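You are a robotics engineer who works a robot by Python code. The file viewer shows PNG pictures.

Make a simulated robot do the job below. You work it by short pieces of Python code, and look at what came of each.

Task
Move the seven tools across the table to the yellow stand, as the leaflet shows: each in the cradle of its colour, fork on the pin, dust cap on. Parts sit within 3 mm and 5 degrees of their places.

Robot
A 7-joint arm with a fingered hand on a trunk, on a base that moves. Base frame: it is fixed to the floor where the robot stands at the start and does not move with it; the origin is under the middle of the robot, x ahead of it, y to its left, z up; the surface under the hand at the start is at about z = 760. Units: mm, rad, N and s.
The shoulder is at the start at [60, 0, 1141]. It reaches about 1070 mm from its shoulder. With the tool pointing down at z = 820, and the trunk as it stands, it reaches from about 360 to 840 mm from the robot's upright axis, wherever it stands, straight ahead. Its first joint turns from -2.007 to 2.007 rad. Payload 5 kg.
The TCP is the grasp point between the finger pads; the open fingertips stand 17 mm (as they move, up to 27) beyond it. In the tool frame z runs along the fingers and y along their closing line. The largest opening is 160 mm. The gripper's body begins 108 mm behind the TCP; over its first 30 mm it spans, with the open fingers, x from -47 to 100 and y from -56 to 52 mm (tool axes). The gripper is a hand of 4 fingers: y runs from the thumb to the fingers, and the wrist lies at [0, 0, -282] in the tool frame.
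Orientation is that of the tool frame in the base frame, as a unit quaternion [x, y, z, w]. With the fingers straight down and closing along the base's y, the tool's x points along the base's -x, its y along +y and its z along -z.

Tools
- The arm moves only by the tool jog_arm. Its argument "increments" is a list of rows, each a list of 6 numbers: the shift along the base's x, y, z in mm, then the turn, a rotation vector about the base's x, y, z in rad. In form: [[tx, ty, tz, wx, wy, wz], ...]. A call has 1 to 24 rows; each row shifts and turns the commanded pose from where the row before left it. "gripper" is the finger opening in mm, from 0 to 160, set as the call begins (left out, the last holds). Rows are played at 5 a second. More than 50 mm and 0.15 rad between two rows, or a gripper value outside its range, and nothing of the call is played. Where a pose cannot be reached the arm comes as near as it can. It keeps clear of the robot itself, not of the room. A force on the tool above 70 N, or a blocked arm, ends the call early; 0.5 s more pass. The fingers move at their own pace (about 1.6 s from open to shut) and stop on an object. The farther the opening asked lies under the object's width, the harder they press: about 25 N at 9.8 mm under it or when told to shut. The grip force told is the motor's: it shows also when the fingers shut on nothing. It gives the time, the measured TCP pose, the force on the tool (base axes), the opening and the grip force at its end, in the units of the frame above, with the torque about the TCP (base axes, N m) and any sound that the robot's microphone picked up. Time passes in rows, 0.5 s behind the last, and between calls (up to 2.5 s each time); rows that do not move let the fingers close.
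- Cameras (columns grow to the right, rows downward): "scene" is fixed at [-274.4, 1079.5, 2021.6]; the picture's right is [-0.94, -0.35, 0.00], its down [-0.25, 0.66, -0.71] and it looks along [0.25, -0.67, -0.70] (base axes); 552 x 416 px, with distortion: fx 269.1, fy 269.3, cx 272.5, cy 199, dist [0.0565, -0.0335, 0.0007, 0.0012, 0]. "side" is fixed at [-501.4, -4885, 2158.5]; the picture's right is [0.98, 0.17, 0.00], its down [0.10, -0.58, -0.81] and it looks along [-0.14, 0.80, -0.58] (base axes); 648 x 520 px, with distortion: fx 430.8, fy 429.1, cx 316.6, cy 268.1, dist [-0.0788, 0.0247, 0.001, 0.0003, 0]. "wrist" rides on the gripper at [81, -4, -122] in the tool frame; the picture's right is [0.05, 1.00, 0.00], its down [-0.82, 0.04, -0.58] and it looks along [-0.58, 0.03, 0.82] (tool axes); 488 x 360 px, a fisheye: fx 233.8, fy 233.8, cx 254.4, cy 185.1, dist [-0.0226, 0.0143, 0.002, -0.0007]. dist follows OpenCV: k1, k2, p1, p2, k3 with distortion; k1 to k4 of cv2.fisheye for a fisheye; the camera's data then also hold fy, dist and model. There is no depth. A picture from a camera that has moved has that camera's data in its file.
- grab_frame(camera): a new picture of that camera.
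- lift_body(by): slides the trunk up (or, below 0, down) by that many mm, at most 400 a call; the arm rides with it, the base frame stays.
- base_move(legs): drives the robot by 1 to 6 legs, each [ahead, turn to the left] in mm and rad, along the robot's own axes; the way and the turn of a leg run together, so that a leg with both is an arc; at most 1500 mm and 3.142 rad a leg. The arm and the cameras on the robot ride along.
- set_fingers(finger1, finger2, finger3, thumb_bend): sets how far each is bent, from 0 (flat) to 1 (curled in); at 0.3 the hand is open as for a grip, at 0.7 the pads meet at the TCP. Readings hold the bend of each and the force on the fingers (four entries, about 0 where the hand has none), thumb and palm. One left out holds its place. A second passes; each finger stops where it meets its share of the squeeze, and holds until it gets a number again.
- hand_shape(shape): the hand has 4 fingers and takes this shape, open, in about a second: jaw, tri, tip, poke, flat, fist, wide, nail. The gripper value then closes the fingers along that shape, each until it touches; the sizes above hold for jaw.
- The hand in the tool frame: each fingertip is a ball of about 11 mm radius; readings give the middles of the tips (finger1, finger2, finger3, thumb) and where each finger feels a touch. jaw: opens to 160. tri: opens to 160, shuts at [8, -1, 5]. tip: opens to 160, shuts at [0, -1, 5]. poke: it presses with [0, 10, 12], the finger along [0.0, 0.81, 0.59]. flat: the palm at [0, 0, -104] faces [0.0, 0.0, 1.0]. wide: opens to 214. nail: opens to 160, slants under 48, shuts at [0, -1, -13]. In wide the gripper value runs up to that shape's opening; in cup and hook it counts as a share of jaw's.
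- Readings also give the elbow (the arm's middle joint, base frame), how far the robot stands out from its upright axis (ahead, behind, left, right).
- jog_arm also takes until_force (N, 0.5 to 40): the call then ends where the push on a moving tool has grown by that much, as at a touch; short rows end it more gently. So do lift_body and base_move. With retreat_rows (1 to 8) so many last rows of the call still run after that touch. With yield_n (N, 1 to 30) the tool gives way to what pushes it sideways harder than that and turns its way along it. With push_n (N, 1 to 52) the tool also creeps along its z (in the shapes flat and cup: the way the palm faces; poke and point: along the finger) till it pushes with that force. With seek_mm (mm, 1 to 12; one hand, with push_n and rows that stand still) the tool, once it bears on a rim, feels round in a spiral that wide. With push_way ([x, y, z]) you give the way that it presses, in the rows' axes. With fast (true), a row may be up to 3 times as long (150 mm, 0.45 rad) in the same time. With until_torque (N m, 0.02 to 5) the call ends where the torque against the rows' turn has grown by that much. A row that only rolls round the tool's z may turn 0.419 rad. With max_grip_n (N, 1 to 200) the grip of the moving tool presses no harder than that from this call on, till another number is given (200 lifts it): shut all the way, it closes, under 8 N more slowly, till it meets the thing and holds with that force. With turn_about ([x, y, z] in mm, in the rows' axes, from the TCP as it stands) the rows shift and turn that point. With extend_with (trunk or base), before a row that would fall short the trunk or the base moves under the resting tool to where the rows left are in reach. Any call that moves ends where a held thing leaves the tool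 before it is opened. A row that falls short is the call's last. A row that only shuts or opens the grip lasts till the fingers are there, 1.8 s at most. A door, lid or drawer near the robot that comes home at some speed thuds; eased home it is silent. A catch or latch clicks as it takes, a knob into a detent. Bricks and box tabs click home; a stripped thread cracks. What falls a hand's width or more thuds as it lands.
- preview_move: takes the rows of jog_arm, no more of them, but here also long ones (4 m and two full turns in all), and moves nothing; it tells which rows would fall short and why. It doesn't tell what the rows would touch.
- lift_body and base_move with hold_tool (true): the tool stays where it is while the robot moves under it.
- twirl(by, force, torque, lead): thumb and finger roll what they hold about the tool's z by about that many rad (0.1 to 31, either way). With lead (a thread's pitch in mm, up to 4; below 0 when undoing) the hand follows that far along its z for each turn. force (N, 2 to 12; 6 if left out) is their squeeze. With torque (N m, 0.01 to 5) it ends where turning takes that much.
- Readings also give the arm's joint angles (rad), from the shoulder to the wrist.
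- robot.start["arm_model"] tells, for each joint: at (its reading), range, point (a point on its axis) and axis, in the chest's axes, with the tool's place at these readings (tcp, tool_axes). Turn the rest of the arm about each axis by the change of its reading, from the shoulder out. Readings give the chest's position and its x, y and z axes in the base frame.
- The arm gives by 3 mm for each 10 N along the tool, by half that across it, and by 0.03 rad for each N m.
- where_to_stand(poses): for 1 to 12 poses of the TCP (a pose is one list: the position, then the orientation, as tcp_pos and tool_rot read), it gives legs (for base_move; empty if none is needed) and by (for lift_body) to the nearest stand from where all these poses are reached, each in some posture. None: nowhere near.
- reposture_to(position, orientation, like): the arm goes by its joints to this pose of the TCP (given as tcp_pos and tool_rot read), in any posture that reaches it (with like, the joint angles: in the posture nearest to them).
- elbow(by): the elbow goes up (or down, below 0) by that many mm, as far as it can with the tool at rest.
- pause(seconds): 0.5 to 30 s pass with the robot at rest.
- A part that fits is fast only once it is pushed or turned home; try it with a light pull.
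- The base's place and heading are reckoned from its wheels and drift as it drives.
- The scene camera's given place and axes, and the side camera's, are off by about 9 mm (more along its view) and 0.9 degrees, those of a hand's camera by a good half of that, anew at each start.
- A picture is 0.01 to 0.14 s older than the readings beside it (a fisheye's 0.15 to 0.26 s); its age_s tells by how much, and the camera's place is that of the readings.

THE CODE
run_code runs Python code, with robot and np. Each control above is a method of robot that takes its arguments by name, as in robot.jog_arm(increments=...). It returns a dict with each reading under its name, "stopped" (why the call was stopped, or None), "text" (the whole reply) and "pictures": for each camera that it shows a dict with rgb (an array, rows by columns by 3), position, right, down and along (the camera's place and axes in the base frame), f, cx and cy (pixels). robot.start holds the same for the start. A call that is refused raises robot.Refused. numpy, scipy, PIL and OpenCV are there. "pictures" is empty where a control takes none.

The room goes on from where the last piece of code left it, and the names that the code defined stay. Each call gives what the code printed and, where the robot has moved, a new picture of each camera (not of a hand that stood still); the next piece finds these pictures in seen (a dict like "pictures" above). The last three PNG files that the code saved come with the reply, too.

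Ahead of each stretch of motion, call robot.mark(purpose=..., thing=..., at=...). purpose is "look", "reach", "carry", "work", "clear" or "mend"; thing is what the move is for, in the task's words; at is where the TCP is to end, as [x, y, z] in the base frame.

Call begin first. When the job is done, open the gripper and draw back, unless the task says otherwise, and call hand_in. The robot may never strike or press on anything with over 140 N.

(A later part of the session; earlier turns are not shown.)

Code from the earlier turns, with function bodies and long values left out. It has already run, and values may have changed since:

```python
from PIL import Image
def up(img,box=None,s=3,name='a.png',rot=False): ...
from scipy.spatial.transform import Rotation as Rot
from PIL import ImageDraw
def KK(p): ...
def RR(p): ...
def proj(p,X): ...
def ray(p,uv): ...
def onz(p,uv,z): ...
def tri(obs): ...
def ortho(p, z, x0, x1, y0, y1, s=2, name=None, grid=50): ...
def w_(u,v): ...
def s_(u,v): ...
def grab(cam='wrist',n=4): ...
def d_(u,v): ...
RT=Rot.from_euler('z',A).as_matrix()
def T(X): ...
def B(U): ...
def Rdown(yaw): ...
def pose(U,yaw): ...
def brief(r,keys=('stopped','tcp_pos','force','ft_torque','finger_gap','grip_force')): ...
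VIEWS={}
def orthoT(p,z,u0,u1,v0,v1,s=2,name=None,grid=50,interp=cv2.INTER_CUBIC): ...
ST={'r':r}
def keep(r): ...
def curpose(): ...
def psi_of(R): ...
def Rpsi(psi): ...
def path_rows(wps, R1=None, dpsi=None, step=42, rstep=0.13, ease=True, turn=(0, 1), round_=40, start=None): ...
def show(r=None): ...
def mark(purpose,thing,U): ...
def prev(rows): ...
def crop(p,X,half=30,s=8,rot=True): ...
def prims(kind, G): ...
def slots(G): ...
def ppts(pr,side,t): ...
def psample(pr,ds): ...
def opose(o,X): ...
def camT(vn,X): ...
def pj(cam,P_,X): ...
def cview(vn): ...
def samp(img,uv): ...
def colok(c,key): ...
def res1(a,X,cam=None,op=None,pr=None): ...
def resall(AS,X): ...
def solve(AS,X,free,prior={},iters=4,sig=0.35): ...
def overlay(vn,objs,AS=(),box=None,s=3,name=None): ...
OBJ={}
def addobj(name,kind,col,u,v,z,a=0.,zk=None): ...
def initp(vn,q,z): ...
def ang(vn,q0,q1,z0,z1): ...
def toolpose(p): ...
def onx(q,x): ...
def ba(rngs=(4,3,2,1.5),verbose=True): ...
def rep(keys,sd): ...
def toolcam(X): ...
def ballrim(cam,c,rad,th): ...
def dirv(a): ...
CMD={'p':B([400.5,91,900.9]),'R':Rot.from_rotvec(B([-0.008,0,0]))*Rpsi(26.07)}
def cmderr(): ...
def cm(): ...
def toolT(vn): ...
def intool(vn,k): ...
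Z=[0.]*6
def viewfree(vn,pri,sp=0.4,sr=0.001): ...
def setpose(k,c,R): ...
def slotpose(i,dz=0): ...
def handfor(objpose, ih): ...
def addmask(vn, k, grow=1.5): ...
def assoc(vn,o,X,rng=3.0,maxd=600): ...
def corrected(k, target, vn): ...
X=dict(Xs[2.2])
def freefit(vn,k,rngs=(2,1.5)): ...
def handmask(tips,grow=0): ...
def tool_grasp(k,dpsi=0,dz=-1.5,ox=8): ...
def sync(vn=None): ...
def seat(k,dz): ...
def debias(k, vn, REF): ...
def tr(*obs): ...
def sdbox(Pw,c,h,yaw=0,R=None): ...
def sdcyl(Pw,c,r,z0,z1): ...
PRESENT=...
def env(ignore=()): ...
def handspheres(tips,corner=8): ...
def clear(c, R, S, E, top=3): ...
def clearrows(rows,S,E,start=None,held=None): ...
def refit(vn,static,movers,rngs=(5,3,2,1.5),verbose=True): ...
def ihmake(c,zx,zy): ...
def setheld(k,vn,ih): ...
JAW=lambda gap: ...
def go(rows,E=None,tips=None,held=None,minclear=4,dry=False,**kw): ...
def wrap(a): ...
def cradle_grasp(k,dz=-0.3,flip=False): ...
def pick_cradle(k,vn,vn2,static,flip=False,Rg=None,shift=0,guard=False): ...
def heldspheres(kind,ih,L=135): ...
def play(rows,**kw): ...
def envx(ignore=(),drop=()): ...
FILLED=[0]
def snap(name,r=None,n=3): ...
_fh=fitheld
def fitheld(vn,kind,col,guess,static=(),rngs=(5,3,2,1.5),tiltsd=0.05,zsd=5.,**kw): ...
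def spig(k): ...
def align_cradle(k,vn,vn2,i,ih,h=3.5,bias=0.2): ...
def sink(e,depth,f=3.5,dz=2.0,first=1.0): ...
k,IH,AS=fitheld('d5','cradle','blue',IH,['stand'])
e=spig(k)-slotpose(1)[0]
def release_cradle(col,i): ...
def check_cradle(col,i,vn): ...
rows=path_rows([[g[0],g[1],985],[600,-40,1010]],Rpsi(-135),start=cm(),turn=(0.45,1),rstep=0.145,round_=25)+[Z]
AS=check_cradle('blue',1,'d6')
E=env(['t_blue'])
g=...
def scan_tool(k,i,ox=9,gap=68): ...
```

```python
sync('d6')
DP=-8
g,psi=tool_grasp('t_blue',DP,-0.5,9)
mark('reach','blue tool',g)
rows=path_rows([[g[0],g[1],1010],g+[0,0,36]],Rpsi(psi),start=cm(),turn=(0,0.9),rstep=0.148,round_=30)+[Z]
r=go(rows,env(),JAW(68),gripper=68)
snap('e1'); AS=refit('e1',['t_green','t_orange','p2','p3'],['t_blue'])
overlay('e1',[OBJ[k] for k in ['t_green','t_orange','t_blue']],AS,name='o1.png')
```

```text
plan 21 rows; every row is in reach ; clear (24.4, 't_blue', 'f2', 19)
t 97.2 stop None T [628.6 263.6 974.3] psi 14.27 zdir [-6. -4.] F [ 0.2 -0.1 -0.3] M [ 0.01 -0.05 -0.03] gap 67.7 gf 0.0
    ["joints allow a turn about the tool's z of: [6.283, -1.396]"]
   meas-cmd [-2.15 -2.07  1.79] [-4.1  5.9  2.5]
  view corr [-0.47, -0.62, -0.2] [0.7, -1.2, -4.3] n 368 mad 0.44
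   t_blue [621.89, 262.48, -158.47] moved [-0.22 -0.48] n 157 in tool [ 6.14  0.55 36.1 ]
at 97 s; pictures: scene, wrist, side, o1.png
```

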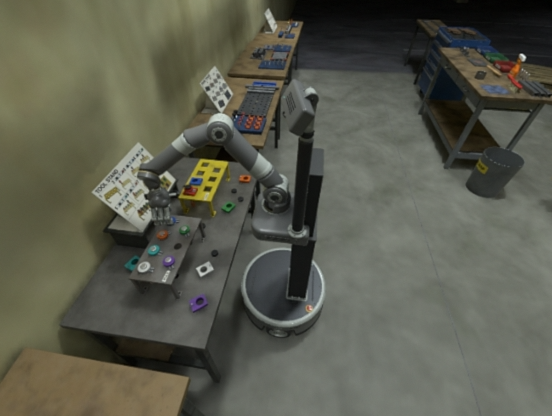

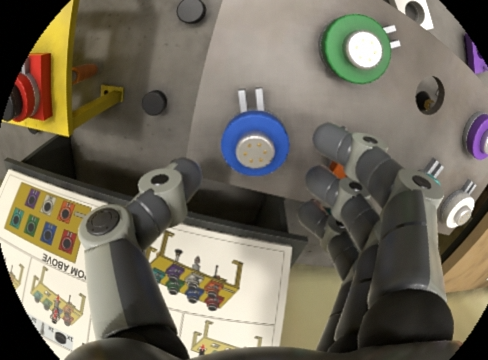

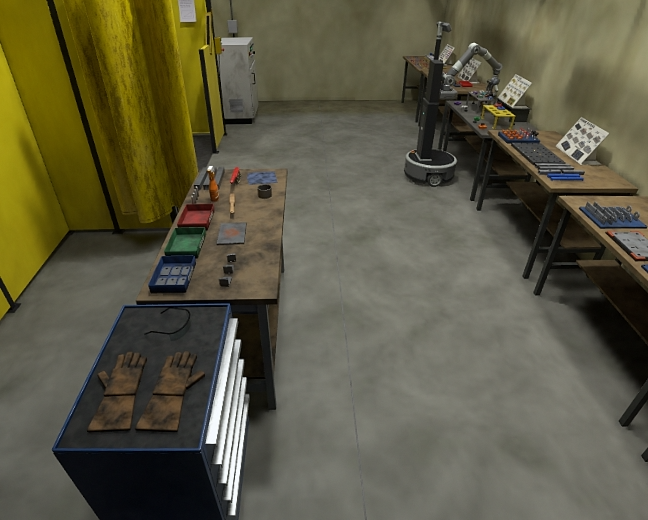

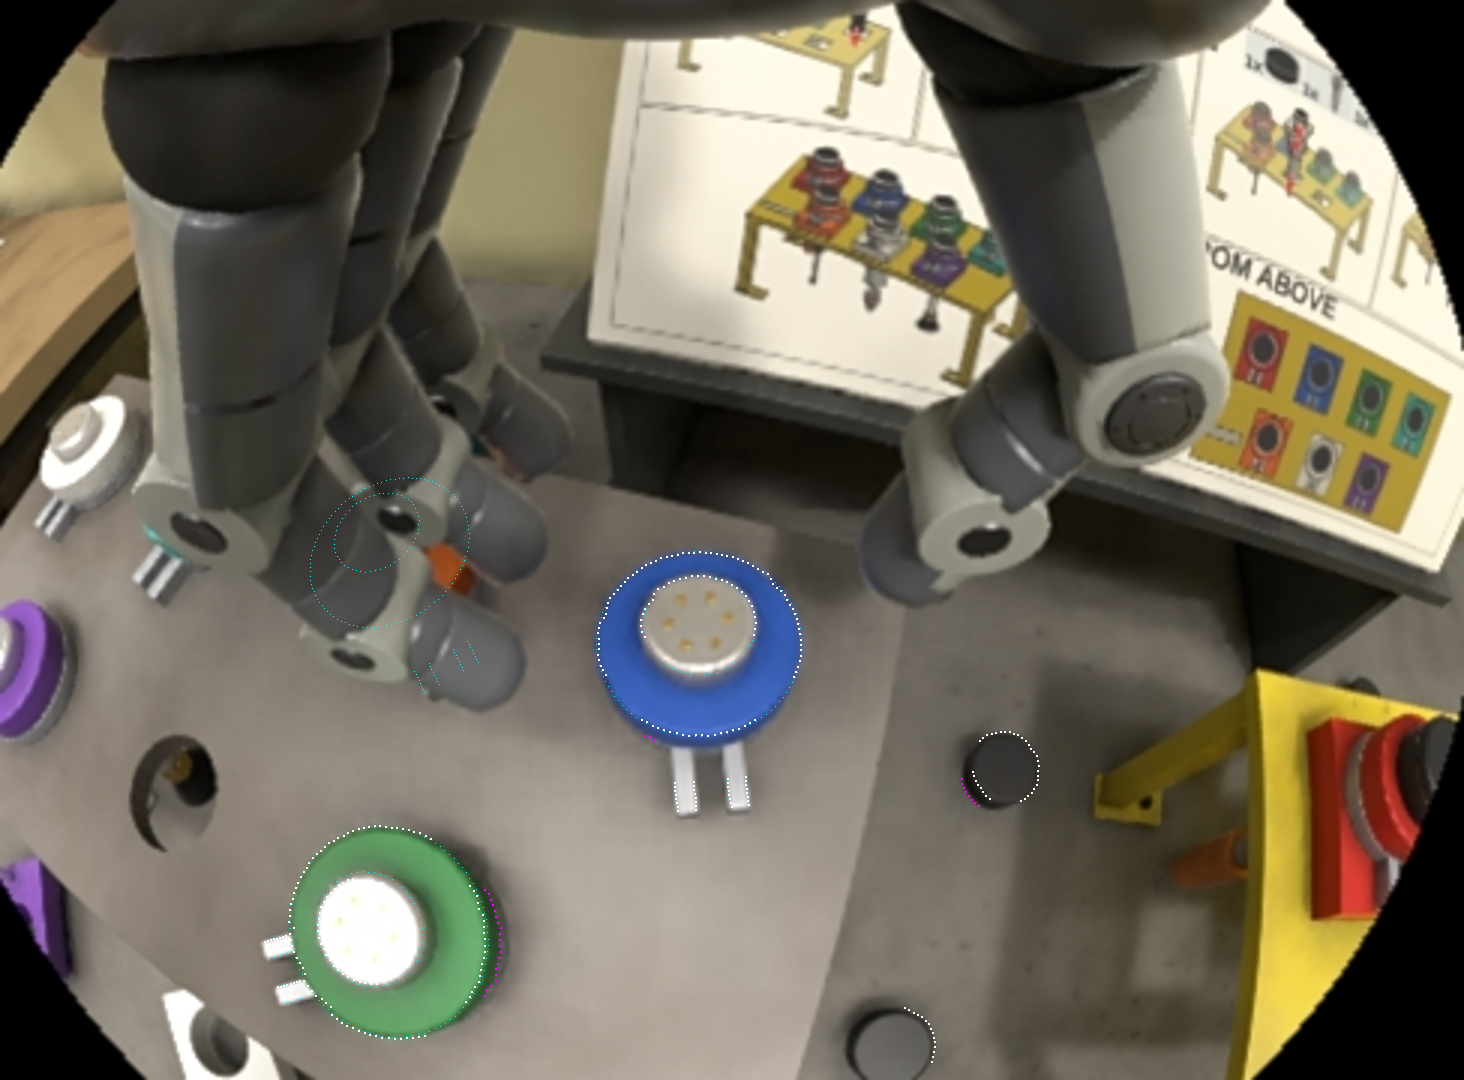

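```python
def pick_tool(k,vn,vn2,static,dp,ox=9,grip=22,gf=16):
    sync(vn); g,psi=tool_grasp(k,dp,-0.3,ox)
    rows=path_rows([g+[0,0,18],g],Rpsi(psi),start=cm(),step=12,turn=(0,0.5),round_=6)
    r=play(rows);show();cmderr()
    if r['stopped']: raise RuntimeError('stopped')
    snap(vn2); old=opose(OBJ[k],X)[0]; refit(vn2,static,[k]); ih=intool(vn2,k)
    if np.linalg.norm(opose(OBJ[k],X)[0]-old)>2.5 or abs(ih[0][1])>3 or abs(ih[0][2])>3 or abs(ih[0][0]-ox)>3: raise RuntimeError('not where expected')
    r=play([Z],gripper=grip,max_grip_n=gf);show();print(r['fingertips'],r['finger forces'])
    v=vn2+'g'; snap(v); kk,fit,AS=fitheld(v,'tool',OBJ[k]['col'],ih,static)
    c,R=toolT(v); o,_=opose(OBJ[kk],X); tru=((o-c)@R,R.T@Rot.from_euler('z',np.radians(X[kk+'.a'])).as_matrix())
    PRESENT.discard(k); return kk,tru,(tru,fit),AS
k,IH,REF,AS=pick_tool('t_blue','e1','e2',['t_green','p2','p3'],DP)
overlay('e2g',[OBJ[k]],AS,name='o1.png')
```

```text
t 98.4 stop None T [632.3 264.7 937.6] psi 13.68 zdir [ 2. -4.] F [-0.1  0.4 -0.2] M [-0.03  0.03 -0.01] gap 67.7 gf 0.0
    ["joints allow a turn about the tool's z of: [6.283, -1.571]"]
   meas-cmd [ 1.74 -0.41  0.89] [-4.  -2.1  2.7]
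  view corr [-1.21, -2.48, 1.72] [1.5, -2.0, -2.6] n 360 mad 0.39
   t_blue [622.12, 262.27, -138.54] moved [ 0.23 -0.21] n 148 in tool [9.57 0.29 2.4 ]
t 99.9 stop None T [632.5 264.2 937.6] psi 13.68 zdir [ 2. -2.] F [ 0.2 -1.6 -0.3] M [0.03 0.   0.  ] gap 40.8 gf 15.4
    ['mean force: [0.37, -0.29, 0.36]', 'touch: [[25.1, 24.1, 6.2], [2.9, 26.6, 6.5], -, [3.2, -22.7, 4.2]]', "joints allow a turn about the tool's z of: [6.283, -1.571]"]
[[29.6, 30.3, 5.5], [0.2, 33.6, 6.4], [-30.6, 23.8, 4.9], [0.2, -31.7, 4.2]] [3.6, 6.0, 0.1, 0.0, 11.1, 0.0]
  view corr [-0.71, -1.78, -0.01] [0.1, 2.0, -0.8] n 214 mad 0.39
  held [622.28, 264.02, 936.1, -138.01] tilt -16.0 -6.0 sd [0.14 0.07 0.24 5.24 4.84 0.28] n 116 mad 0.31 in tool [9.27 1.75 1.23] [ 1.2 14.7] yaw -28.30
at 100 s; pictures: scene, wrist, side, o1.png
```

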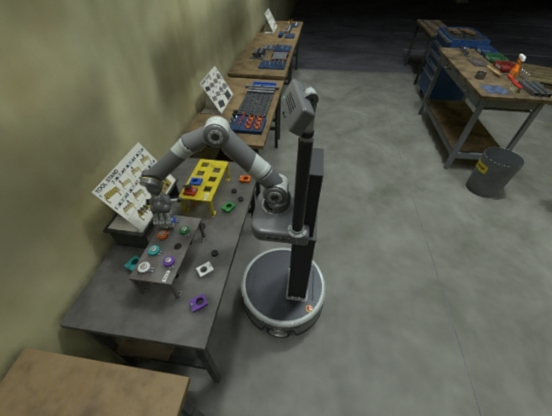

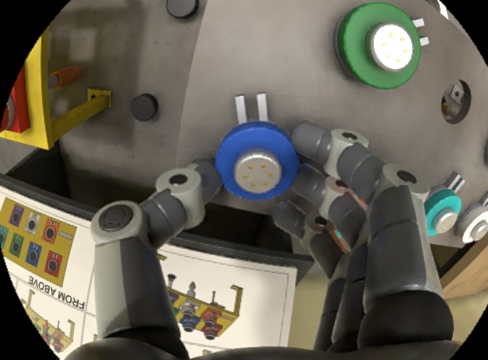

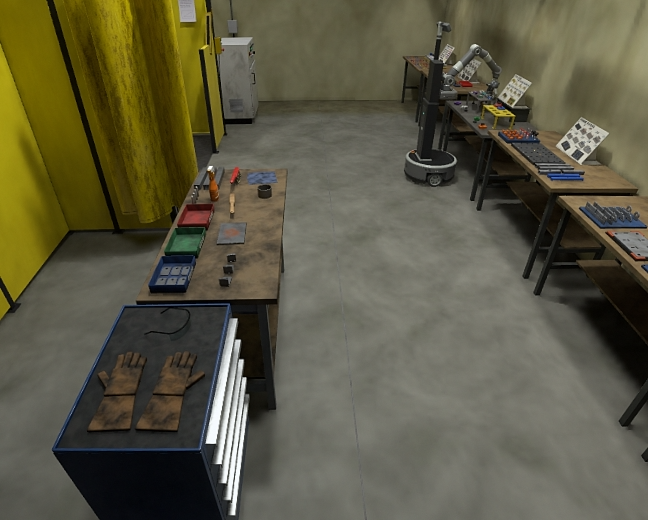

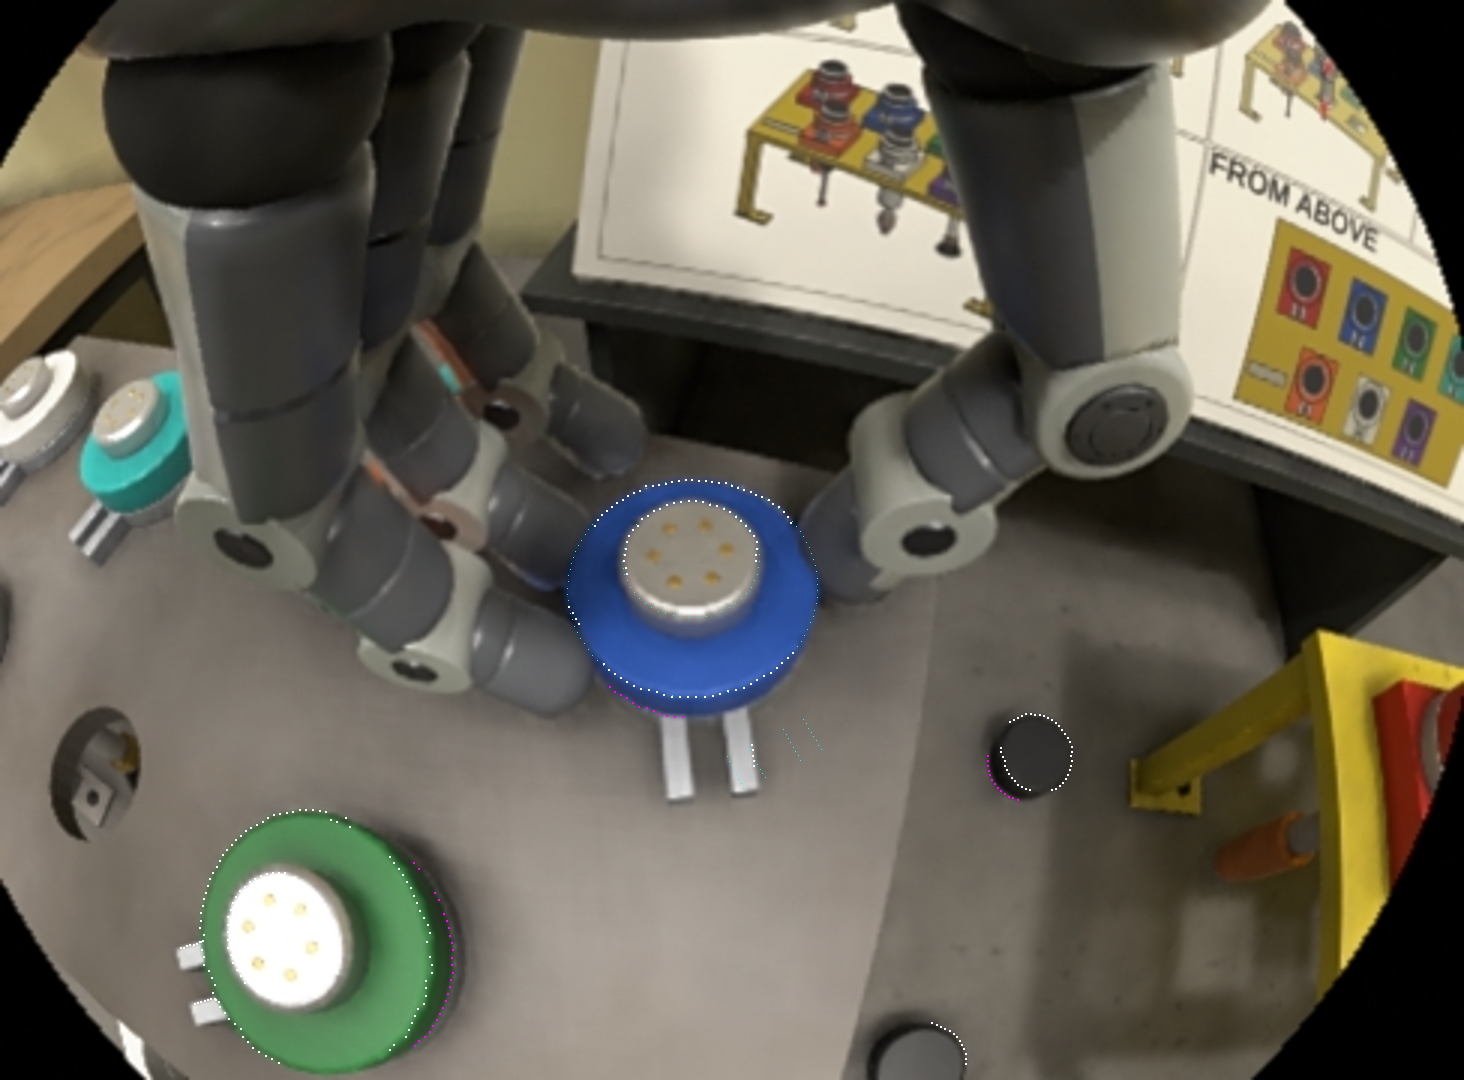

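```python
def forkyaw(vn,k,span=25,c0=None):
    p=VIEWS[vn]; img=p['rgb'].astype(np.float32); cam=camT(vn,X); a0=X[k+'.a'] if c0 is None else c0; best=[]
    xs=np.linspace(31,42,8); m=(X['fI']+X['fO'])/2
    for da in np.arange(-span,span+.1,0.5):
        X2=dict(X); X2[k+'.a']=a0+da; c,R=opose(OBJ[k],X2)
        def val(y): 
            q=samp(img,pj(cam,np.c_[xs,np.full(8,y),np.full(8,X['fZ'])]@R.T+c,X)); return q.min(1).mean()
        best.append((min(val(m),val(-m))+0.5*(val(m)+val(-m))-val(0)-0.5*(val(m+5.5)+val(-m-5.5)),a0+da))
    X[k+'.a']=max(best)[1]; return max(best)
_solve=solve
def solve(AS,X,free,prior={},iters=4,sig=0.35):
    pr=dict(prior)
    for k in free:
        if k.endswith('.a') and k not in pr: pr[k]=(X[k],1.5)
    return _solve(AS,X,free,pr,iters,sig)
def fittool(vn,col,guess,static):
    k,ih,AS=_fh(vn,'tool',col,guess,static,(4,3),skip=(2,3))
    s=forkyaw(vn,k); o=OBJ[k]; o['skip']=(); fr=[k+'.'+s_ for s_ in ['u','v','z','rx','ry','a']]
    for rg in(2,1.5,1.5):
        AS1=assoc(vn,o,X,rg); sd,r=solve(AS1,X,fr,{},2)
    ih=intool(vn,k); addmask(vn,k)
    print('  tool',[round(float(X[k+'.'+s]),2) for s in 'uvza'],'tilt',round(X[k+'.rx']*1000,1),round(X[k+'.ry']*1000,1),'n',len(r),'prong pts',sum(len(a['w']) for a in AS1 if a['ip']>1),'mad %.2f'%(np.median(np.abs(r))*1.48),'in tool',ih[0],np.round(ih[1][:2,2]*1000,1),'yaw %.2f'%np.degrees(np.arctan2(ih[1][1,0],ih[1][0,0])))
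    return k,ih,[a for a in AS if a['o'] is not o]+AS1
def toolref(v,kk,fit):
    c,R=toolT(v); o,_=opose(OBJ[kk],X); tru=((o-c)@R,R.T@Rot.from_euler('z',np.radians(X[kk+'.a'])).as_matrix()); return tru,(tru,fit)
def pick_tool(k,vn,vn2,static,dp,ox=9,grip=22,gf=20):
    sync(vn); g,psi=tool_grasp(k,dp,-1.0,ox)
    rows=path_rows([g+[0,0,18],g],Rpsi(psi),start=cm(),step=12,turn=(0,0.5),round_=6)
    r=play(rows);show();cmderr()
    if r['stopped']: raise RuntimeError('stopped')
    snap(vn2); old=opose(OBJ[k],X)[0]; refit(vn2,static,[k],rngs=(3,2,1.5)); ih=intool(vn2,k)
    if np.linalg.norm(opose(OBJ[k],X)[0]-old)>2.5 or abs(ih[0][1])>3 or abs(ih[0][2])>3 or abs(ih[0][0]-ox)>3: raise RuntimeError('not where expected')
    r=play([Z],gripper=grip,max_grip_n=gf);show();print(r['fingertips'],r['finger forces'])
    v=vn2+'g'; snap(v); kk,fit,AS=fittool(v,OBJ[k]['col'],ih,static)
    tru,ref=toolref(v,kk,fit); PRESENT.discard(k); return kk,tru,ref,AS
Rz_=lambda a:Rot.from_euler('z',np.radians(a)).as_matrix()
k,fit,AS=fittool('e2g','blue',(np.array([9.3,1.7,1.2]),Rz_(-8)@np.diag([1,-1,-1.])),['t_green','p2','p3'])
IH,REF=toolref('e2g',k,fit)
overlay('e2g',[OBJ[k]],AS,box=(195,85,320,215),s=8,name='o1.png')
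```

```text
view corr [-0.71, -1.78, -0.01] [0.1, 2.0, -0.8] n 214 mad 0.39
  held [622.32, 264.03, 936.05, -158.37] tilt -16.4 -6.8 sd [0.14 0.06 0.23 5.18 4.8  1.5 ] n 110 mad 0.27 in tool [9.23 1.75 1.28] [ 1.9 15.2] yaw -7.95
  tool [622.28, 264.01, 936.13, -158.28] tilt -16.4 -5.1 n 142 prong pts 32 mad 0.24 in tool [9.27 1.75 1.2 ] [ 0.3 14.8] yaw -8.04
at 100 s; pictures: o1.png
```

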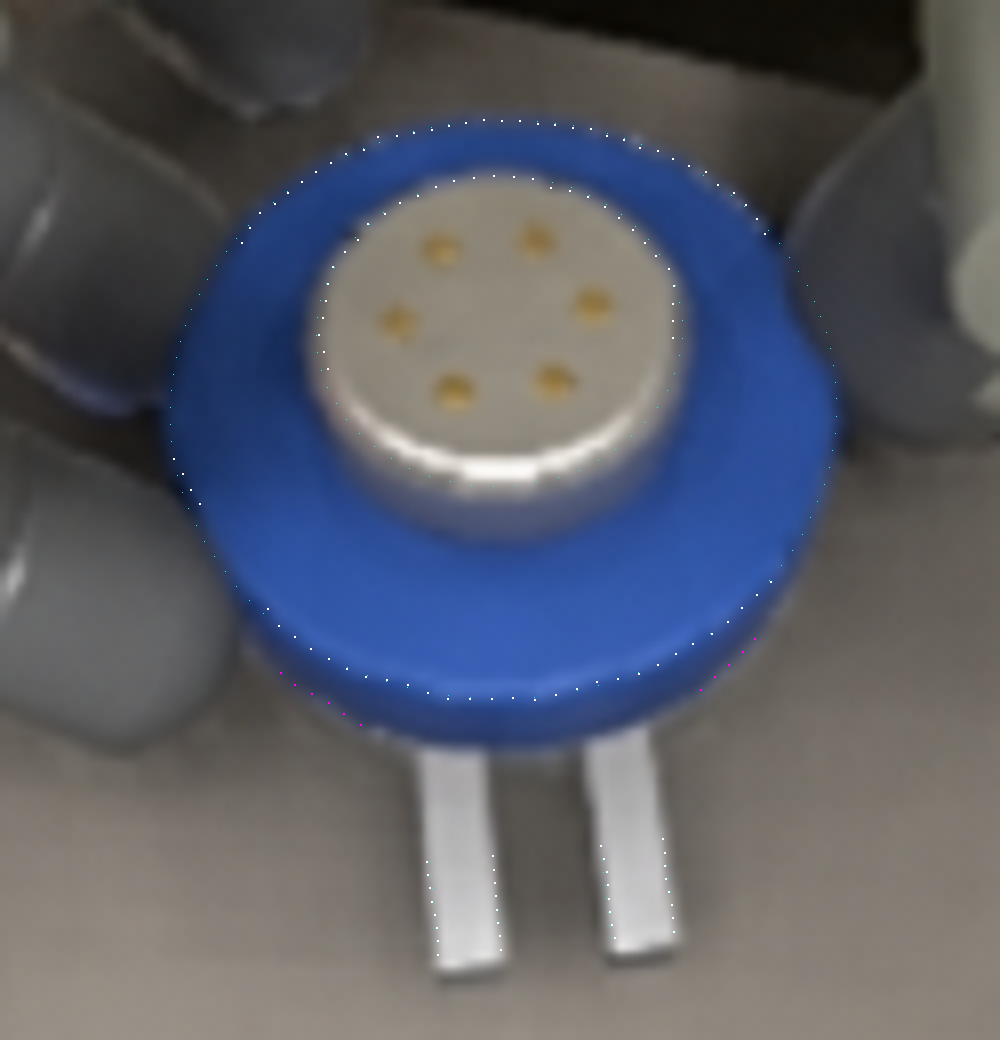

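```python
def carry_tool(col,vn,IH,back=(0,0),hz=140,top=1108,gf=22):
    sync(vn); g=T(CMD['p'])
    hp,hR=handfor(seat('s_'+col,20+hz),IH); print(hp,psi_of(hR))
    b=B([back[0],back[1],0]); zs=(5.,10.,18.,26.,32.,34.); fr=(0.3,0.4,0.3,0,0,0)
    up_=[[float(b[0]*f),float(b[1]*f),z,0,0,0] for z,f in zip(zs,fr)]
    st=(CMD['p']+b+[0,0,125],CMD['R']); g=T(st[0])
    rows=up_+path_rows([[g[0],g[1],top],[hp[0],hp[1],top],hp],hR,start=st,turn=(0.12,0.85),round_=[18,18],step=46)+[Z,Z]
    E=env(); cl=clearrows(rows[6:],handspheres(ST['r']['fingertips']),E,start=st,held=heldspheres('tool',IH,140)); print('clear after the lift',cl)
    mark('carry',col+' tool',hp-[0,0,hz])
    r=go(rows,max_grip_n=gf); print(r['fingertips'],r['finger forces']); return r
r=carry_tool('blue','e2g',IH,back=(0,-1.5))
snap('e3'); k,IH3,AS=fittool('e3','blue',IH,['stand'])
overlay('e3',[OBJ[k],OBJ['s_blue']],AS,name='o1.png')
up(VIEWS['e3']['rgb'],(205,70,305,210),9,'z.png',True)
```

```text
[ 634.53  -91.06 1078.23] -6.222628070265213
clear after the lift (10.6, 'rack', 'held', 0)
plan 19 rows; every row is in reach ; clear (99,)
t 104.1 stop None T [ 635.9  -88.1 1079.1] psi -6.46 zdir [ 2. -2.] F [ 0.2  0.3 -2.9] M [-0.01 -0.02  0.01] gap 37.5 gf 22.0
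    ['mean force: [0.07, -0.21, -3.7]', 'touch: [[25.7, 24.4, 6.9], [3.0, 27.5, 7.1], -, [3.0, -22.2, 3.8]]', "joints allow a turn about the tool's z of: [6.283, -0.873]"]
   meas-cmd [1.36 2.92 0.87] [ 0.1 -1.1 -4.1]
[[29.6, 30.3, 5.5], [-0.6, 34.3, 7.4], [-30.1, 17.3, 2.3], [-0.1, -31.0, 4.4]] [8.8, 11.2, 0.1, 0.0, 19.4, 0.0]
  view corr [0.19, 0.33, -0.58] [-1.5, -0.1, 1.2] n 417 mad 0.12
  held [625.48, -84.08, 1075.92, -178.29] tilt -20.5 -1.8 sd [0.16 0.05 0.25 5.57 5.27 1.5 ] n 96 mad 0.30 in tool [9.1  2.73 2.02] [ 2.  15.6] yaw -8.00
  tool [625.37, -84.08, 1076.1, -177.6] tilt -22.8 2.5 n 128 prong pts 32 mad 0.26 in tool [9.21 2.71 1.83] [-2.  18.4] yaw -8.68
at 104 s; pictures: scene, wrist, side, o1.png, z.png
```

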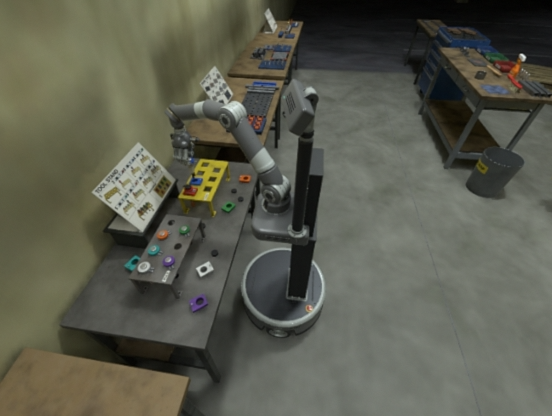

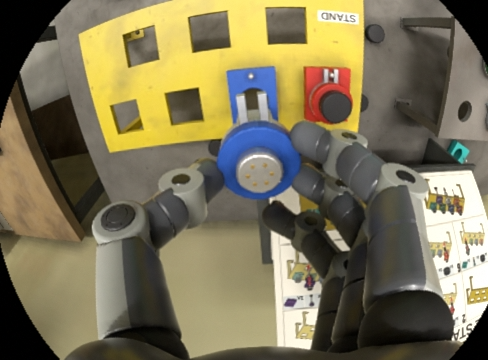

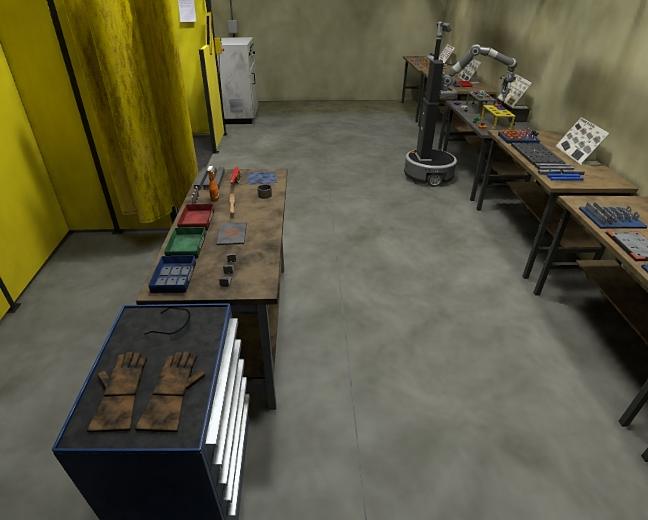

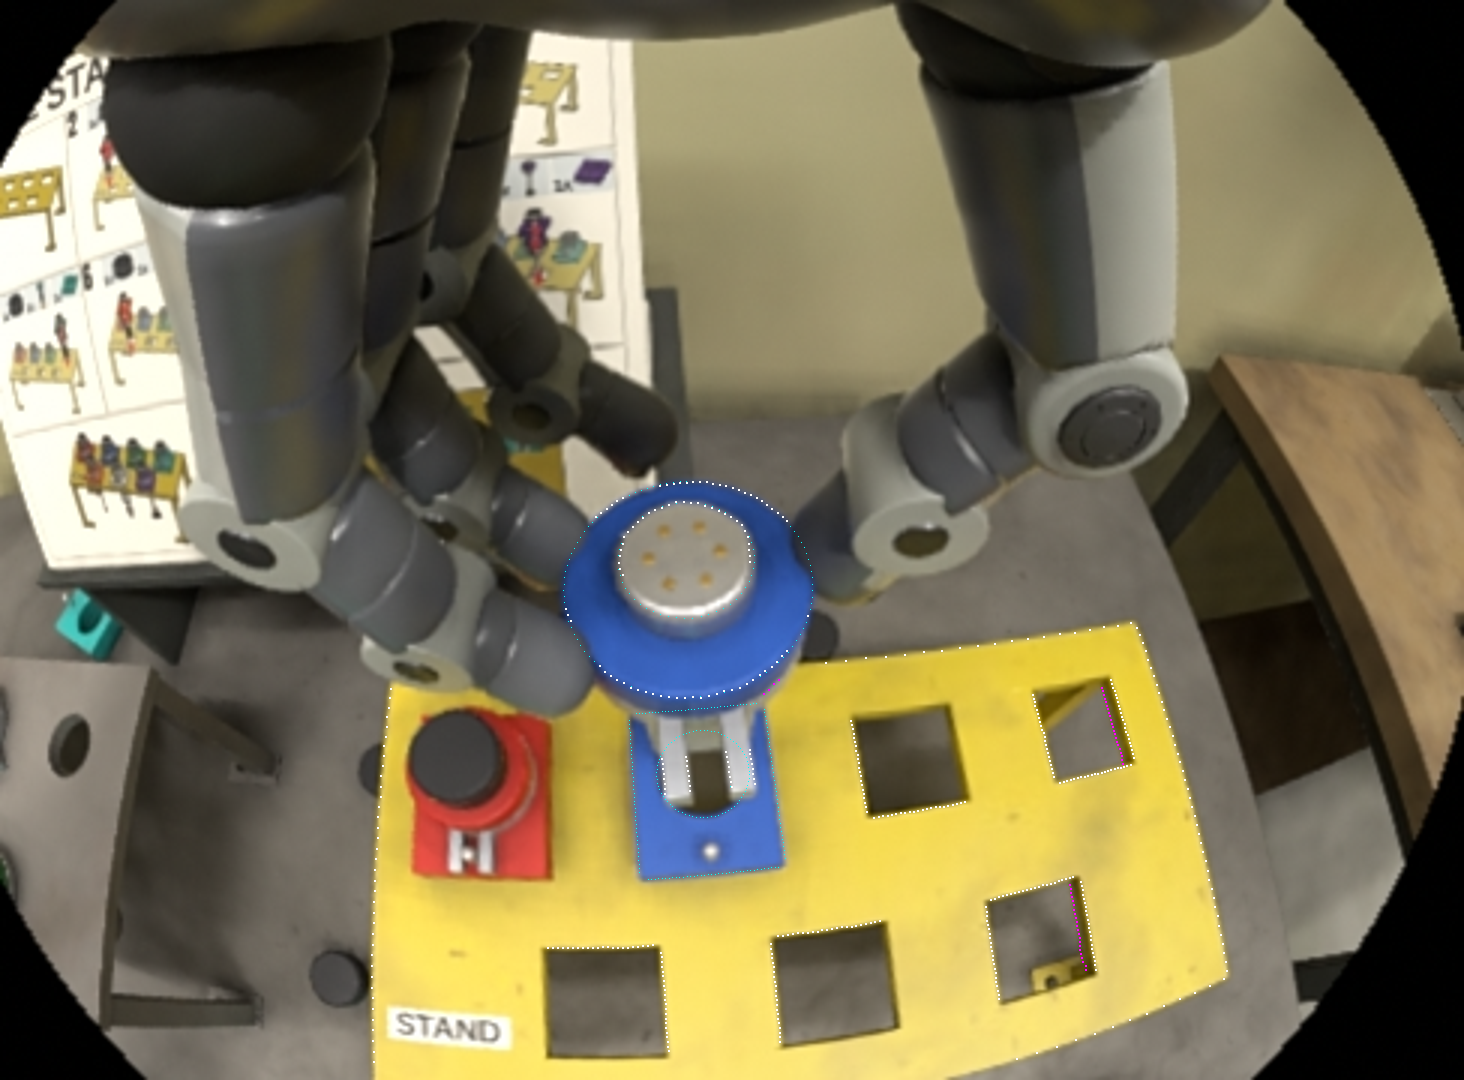

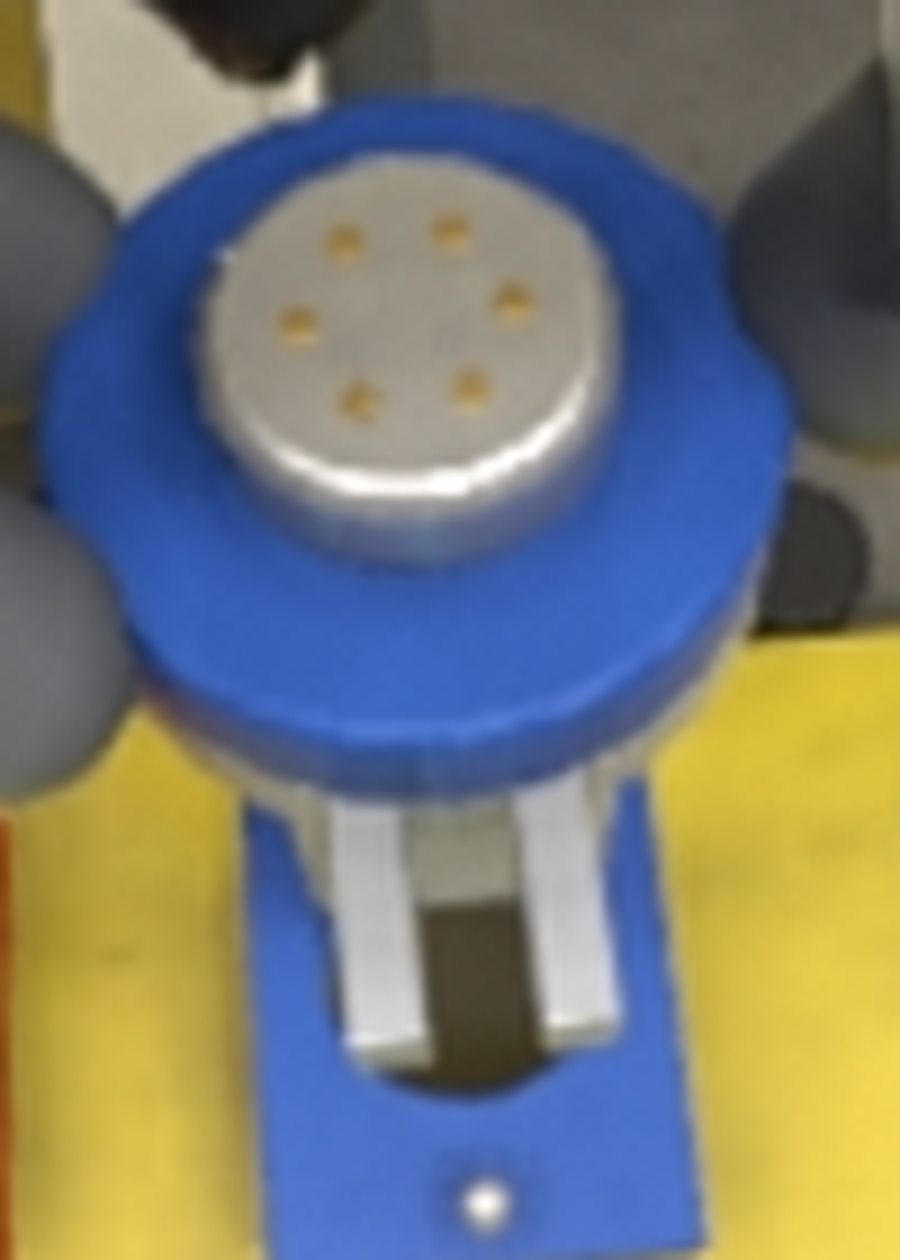

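```python
def draw3d(vn,segs,center,half=28,s=8):
    p=VIEWS[vn]; cam=camT(vn,X); c=pj(cam,np.array([center],float),X)[0]; x0,y0=int(c[0]-half),int(c[1]-half)
    a=np.array(Image.fromarray(p['rgb']).crop((x0,y0,x0+2*half,y0+2*half))).astype(float); a=255*(a/255)**0.65
    im=Image.fromarray(a.astype(np.uint8)).resize((2*half*s,2*half*s),Image.BICUBIC); D=ImageDraw.Draw(im)
    for a_,b_ in segs:
        for u in pj(cam,np.linspace(a_,b_,14),X): D.ellipse([(u[0]-x0+.5)*s-1,(u[1]-y0+.5)*s-1,(u[0]-x0+.5)*s+1,(u[1]-y0+.5)*s+1],fill=(0,255,255))
    return np.array(im.rotate(180))
def boxsegs(c,R,hx,hy,z0,z1):
    f=lambda x,y,z:c+R@np.array([x,y,z]); q=[(hx,hy),(hx,-hy),(-hx,-hy),(-hx,hy)]
    return [(f(*q[i],z1),f(*q[(i+1)%4],z1)) for i in range(4)]+[(f(*q[i],z0),f(*q[i],z1)) for i in range(4)]
cb=np.array([622.1,262.7,X['zt']]);Rb=Rz_(-158.2)
sg=boxsegs(cb,Rb,10,14,-60,-96)
t=[draw3d(v,sg,cb-[0,0,100]) for v in('a2','r1','r2','d3','c4','t4')]
Image.fromarray(np.vstack([np.hstack(t[:3]),np.hstack(t[3:])])).save('z.png')
c,R=opose(OBJ['h_e3'],X)
Image.fromarray(draw3d('e3',boxsegs(c,R,10,14,-60,-96),c-[0,0,70],30,14)).save('o1.png')
```

```text
at 104 s; pictures: z.png, o1.png
```

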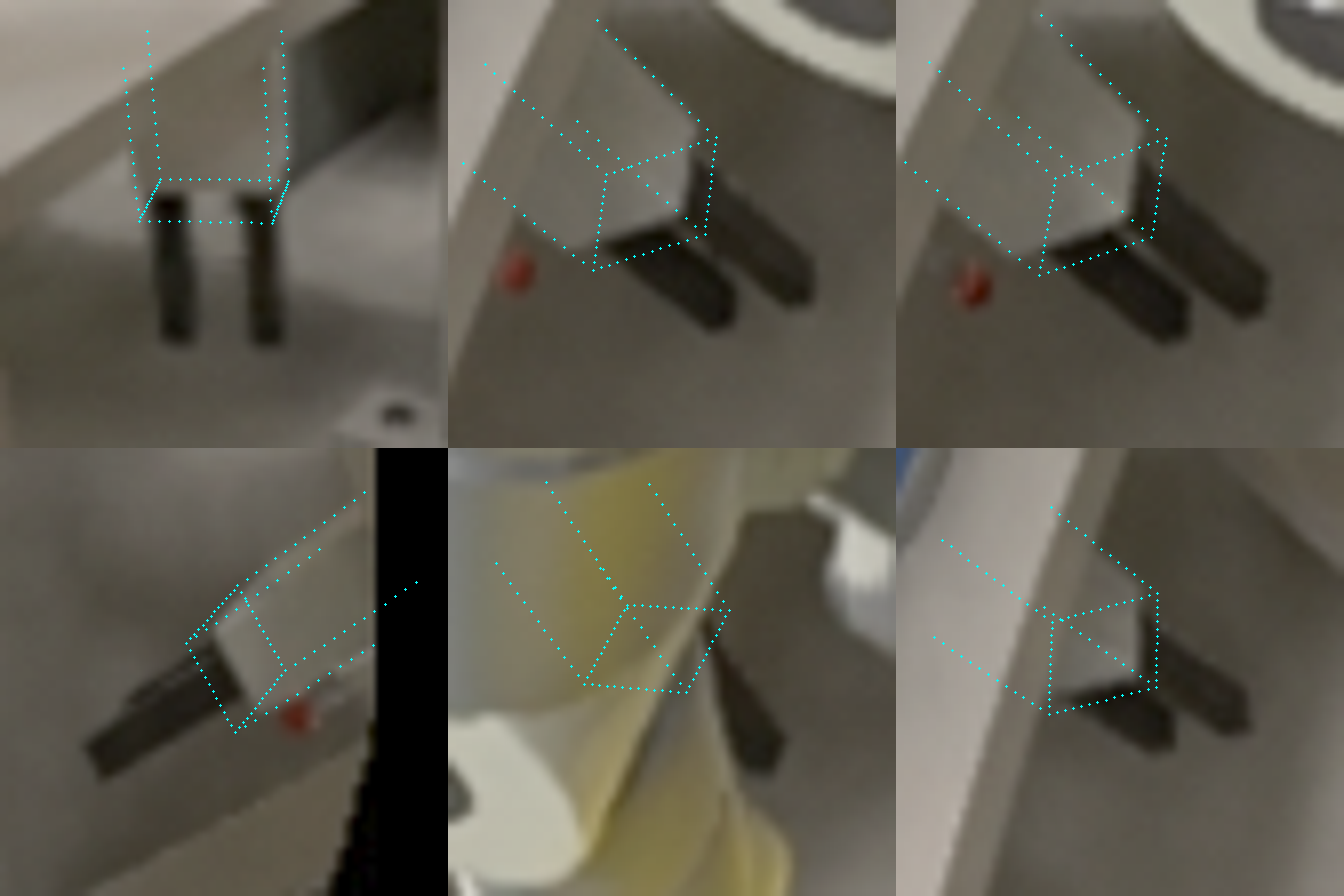

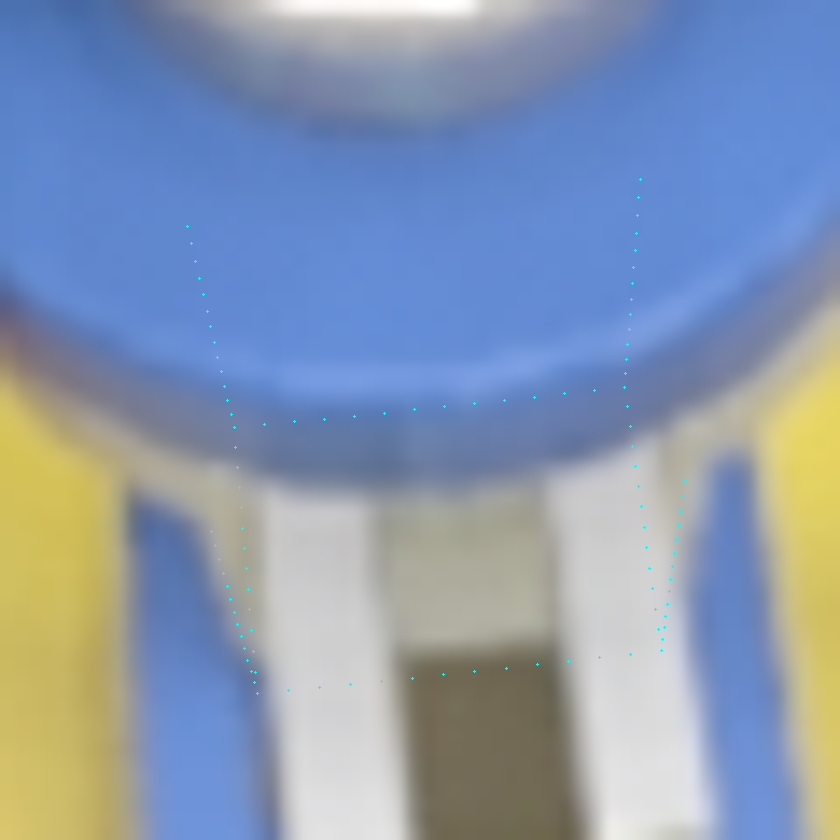

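```python
sg=boxsegs(cb,Rb,9.5,14.3,-60,-91)
t=[draw3d(v,sg,cb-[0,0,100]) for v in('a2','r1','d3')]
def lower_tool(k,vn,vn2,col,ih,h,step=18):
    sync(vn); tp,tR=corrected(k,seat('s_'+col,20+h),vn); dz=T(CMD['p'])[2]-tp[2]
    first=min(15,dz*0.5)
    rows=path_rows([tp+[0,0,dz-first],tp],tR,start=cm(),turn=(0,first/dz*0.9),step=step,round_=4)+[Z,Z]
    r=play(rows);show();print(r['finger forces'])
    if r['stopped']: raise RuntimeError('stopped')
    snap(vn2); k2,ih,AS=fittool(vn2,col,ih,['stand']); c,R=opose(OBJ[k2],X); s=seat('s_'+col,20)[0]
    print('  error top',c-s,'at -60',(c-60*R[:,2]-s)[:2],'yaw %.2f'%wrap(X[k2+'.a']-X['s_'+col+'.a']))
    return k2,ih,AS
AS2=assoc('e3',OBJ['s_blue'],X,2); solve(AS2,X,['s_blue.u','s_blue.v','s_blue.a']); print(seat('s_blue',0)[0]-slotpose(1,X['cT'])[0],X['s_blue.a'])
k,IH4,AS=lower_tool('h_e3','e3','e4','blue',IH3,80)
c,R=opose(OBJ[k],X)
t.append(draw3d('e4',boxsegs(c,R,9.5,14.3,-60,-91),c-[0,0,70],28,8))
Image.fromarray(np.vstack([np.hstack(t[:2]),np.hstack(t[2:])])).save('z.png')
overlay('e4',[OBJ[k],OBJ['s_blue']],AS,box=(195,65,320,215),s=8,name='o1.png')
```

```text
[-0.44 -0.18  0.  ] 181.27986369394222
t 105.7 stop None T [ 637.2  -93.2 1018.9] psi -7.15 zdir [ 6. 21.] F [ 1.2 -0.5 -3. ] M [-0.03 -0.05  0.02] gap 37.5 gf 22.0
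    ['mean force: [0.01, 0.06, -3.24]', 'touch: [[24.7, 24.2, 6.8], [3.0, 26.9, 7.7], -, [2.7, -21.6, 3.6]]', "joints allow a turn about the tool's z of: [6.283, -0.873]"]
[8.8, 11.3, 0.1, 0.0, 19.2, 0.1]
  view corr [0.14, 1.41, -0.37] [-0.3, 1.0, -0.2] n 509 mad 0.11
  held [627.17, -88.27, 1015.53, -178.46] tilt -7.7 -15.2 sd [0.18 0.05 0.27 5.52 5.31 1.5 ] n 87 mad 0.20 in tool [9.01 2.62 2.32] [12.5 25.5] yaw -8.69
  tool [627.12, -88.27, 1015.62, -178.73] tilt -6.9 -13.4 n 119 prong pts 32 mad 0.18 in tool [9.06 2.61 2.23] [10.5 25. ] yaw -8.41
  error top [ 1.55  0.14 78.59] at -60 [ 2.35 -0.27] yaw -0.01
at 106 s; pictures: scene, wrist, side, z.png, o1.png
```

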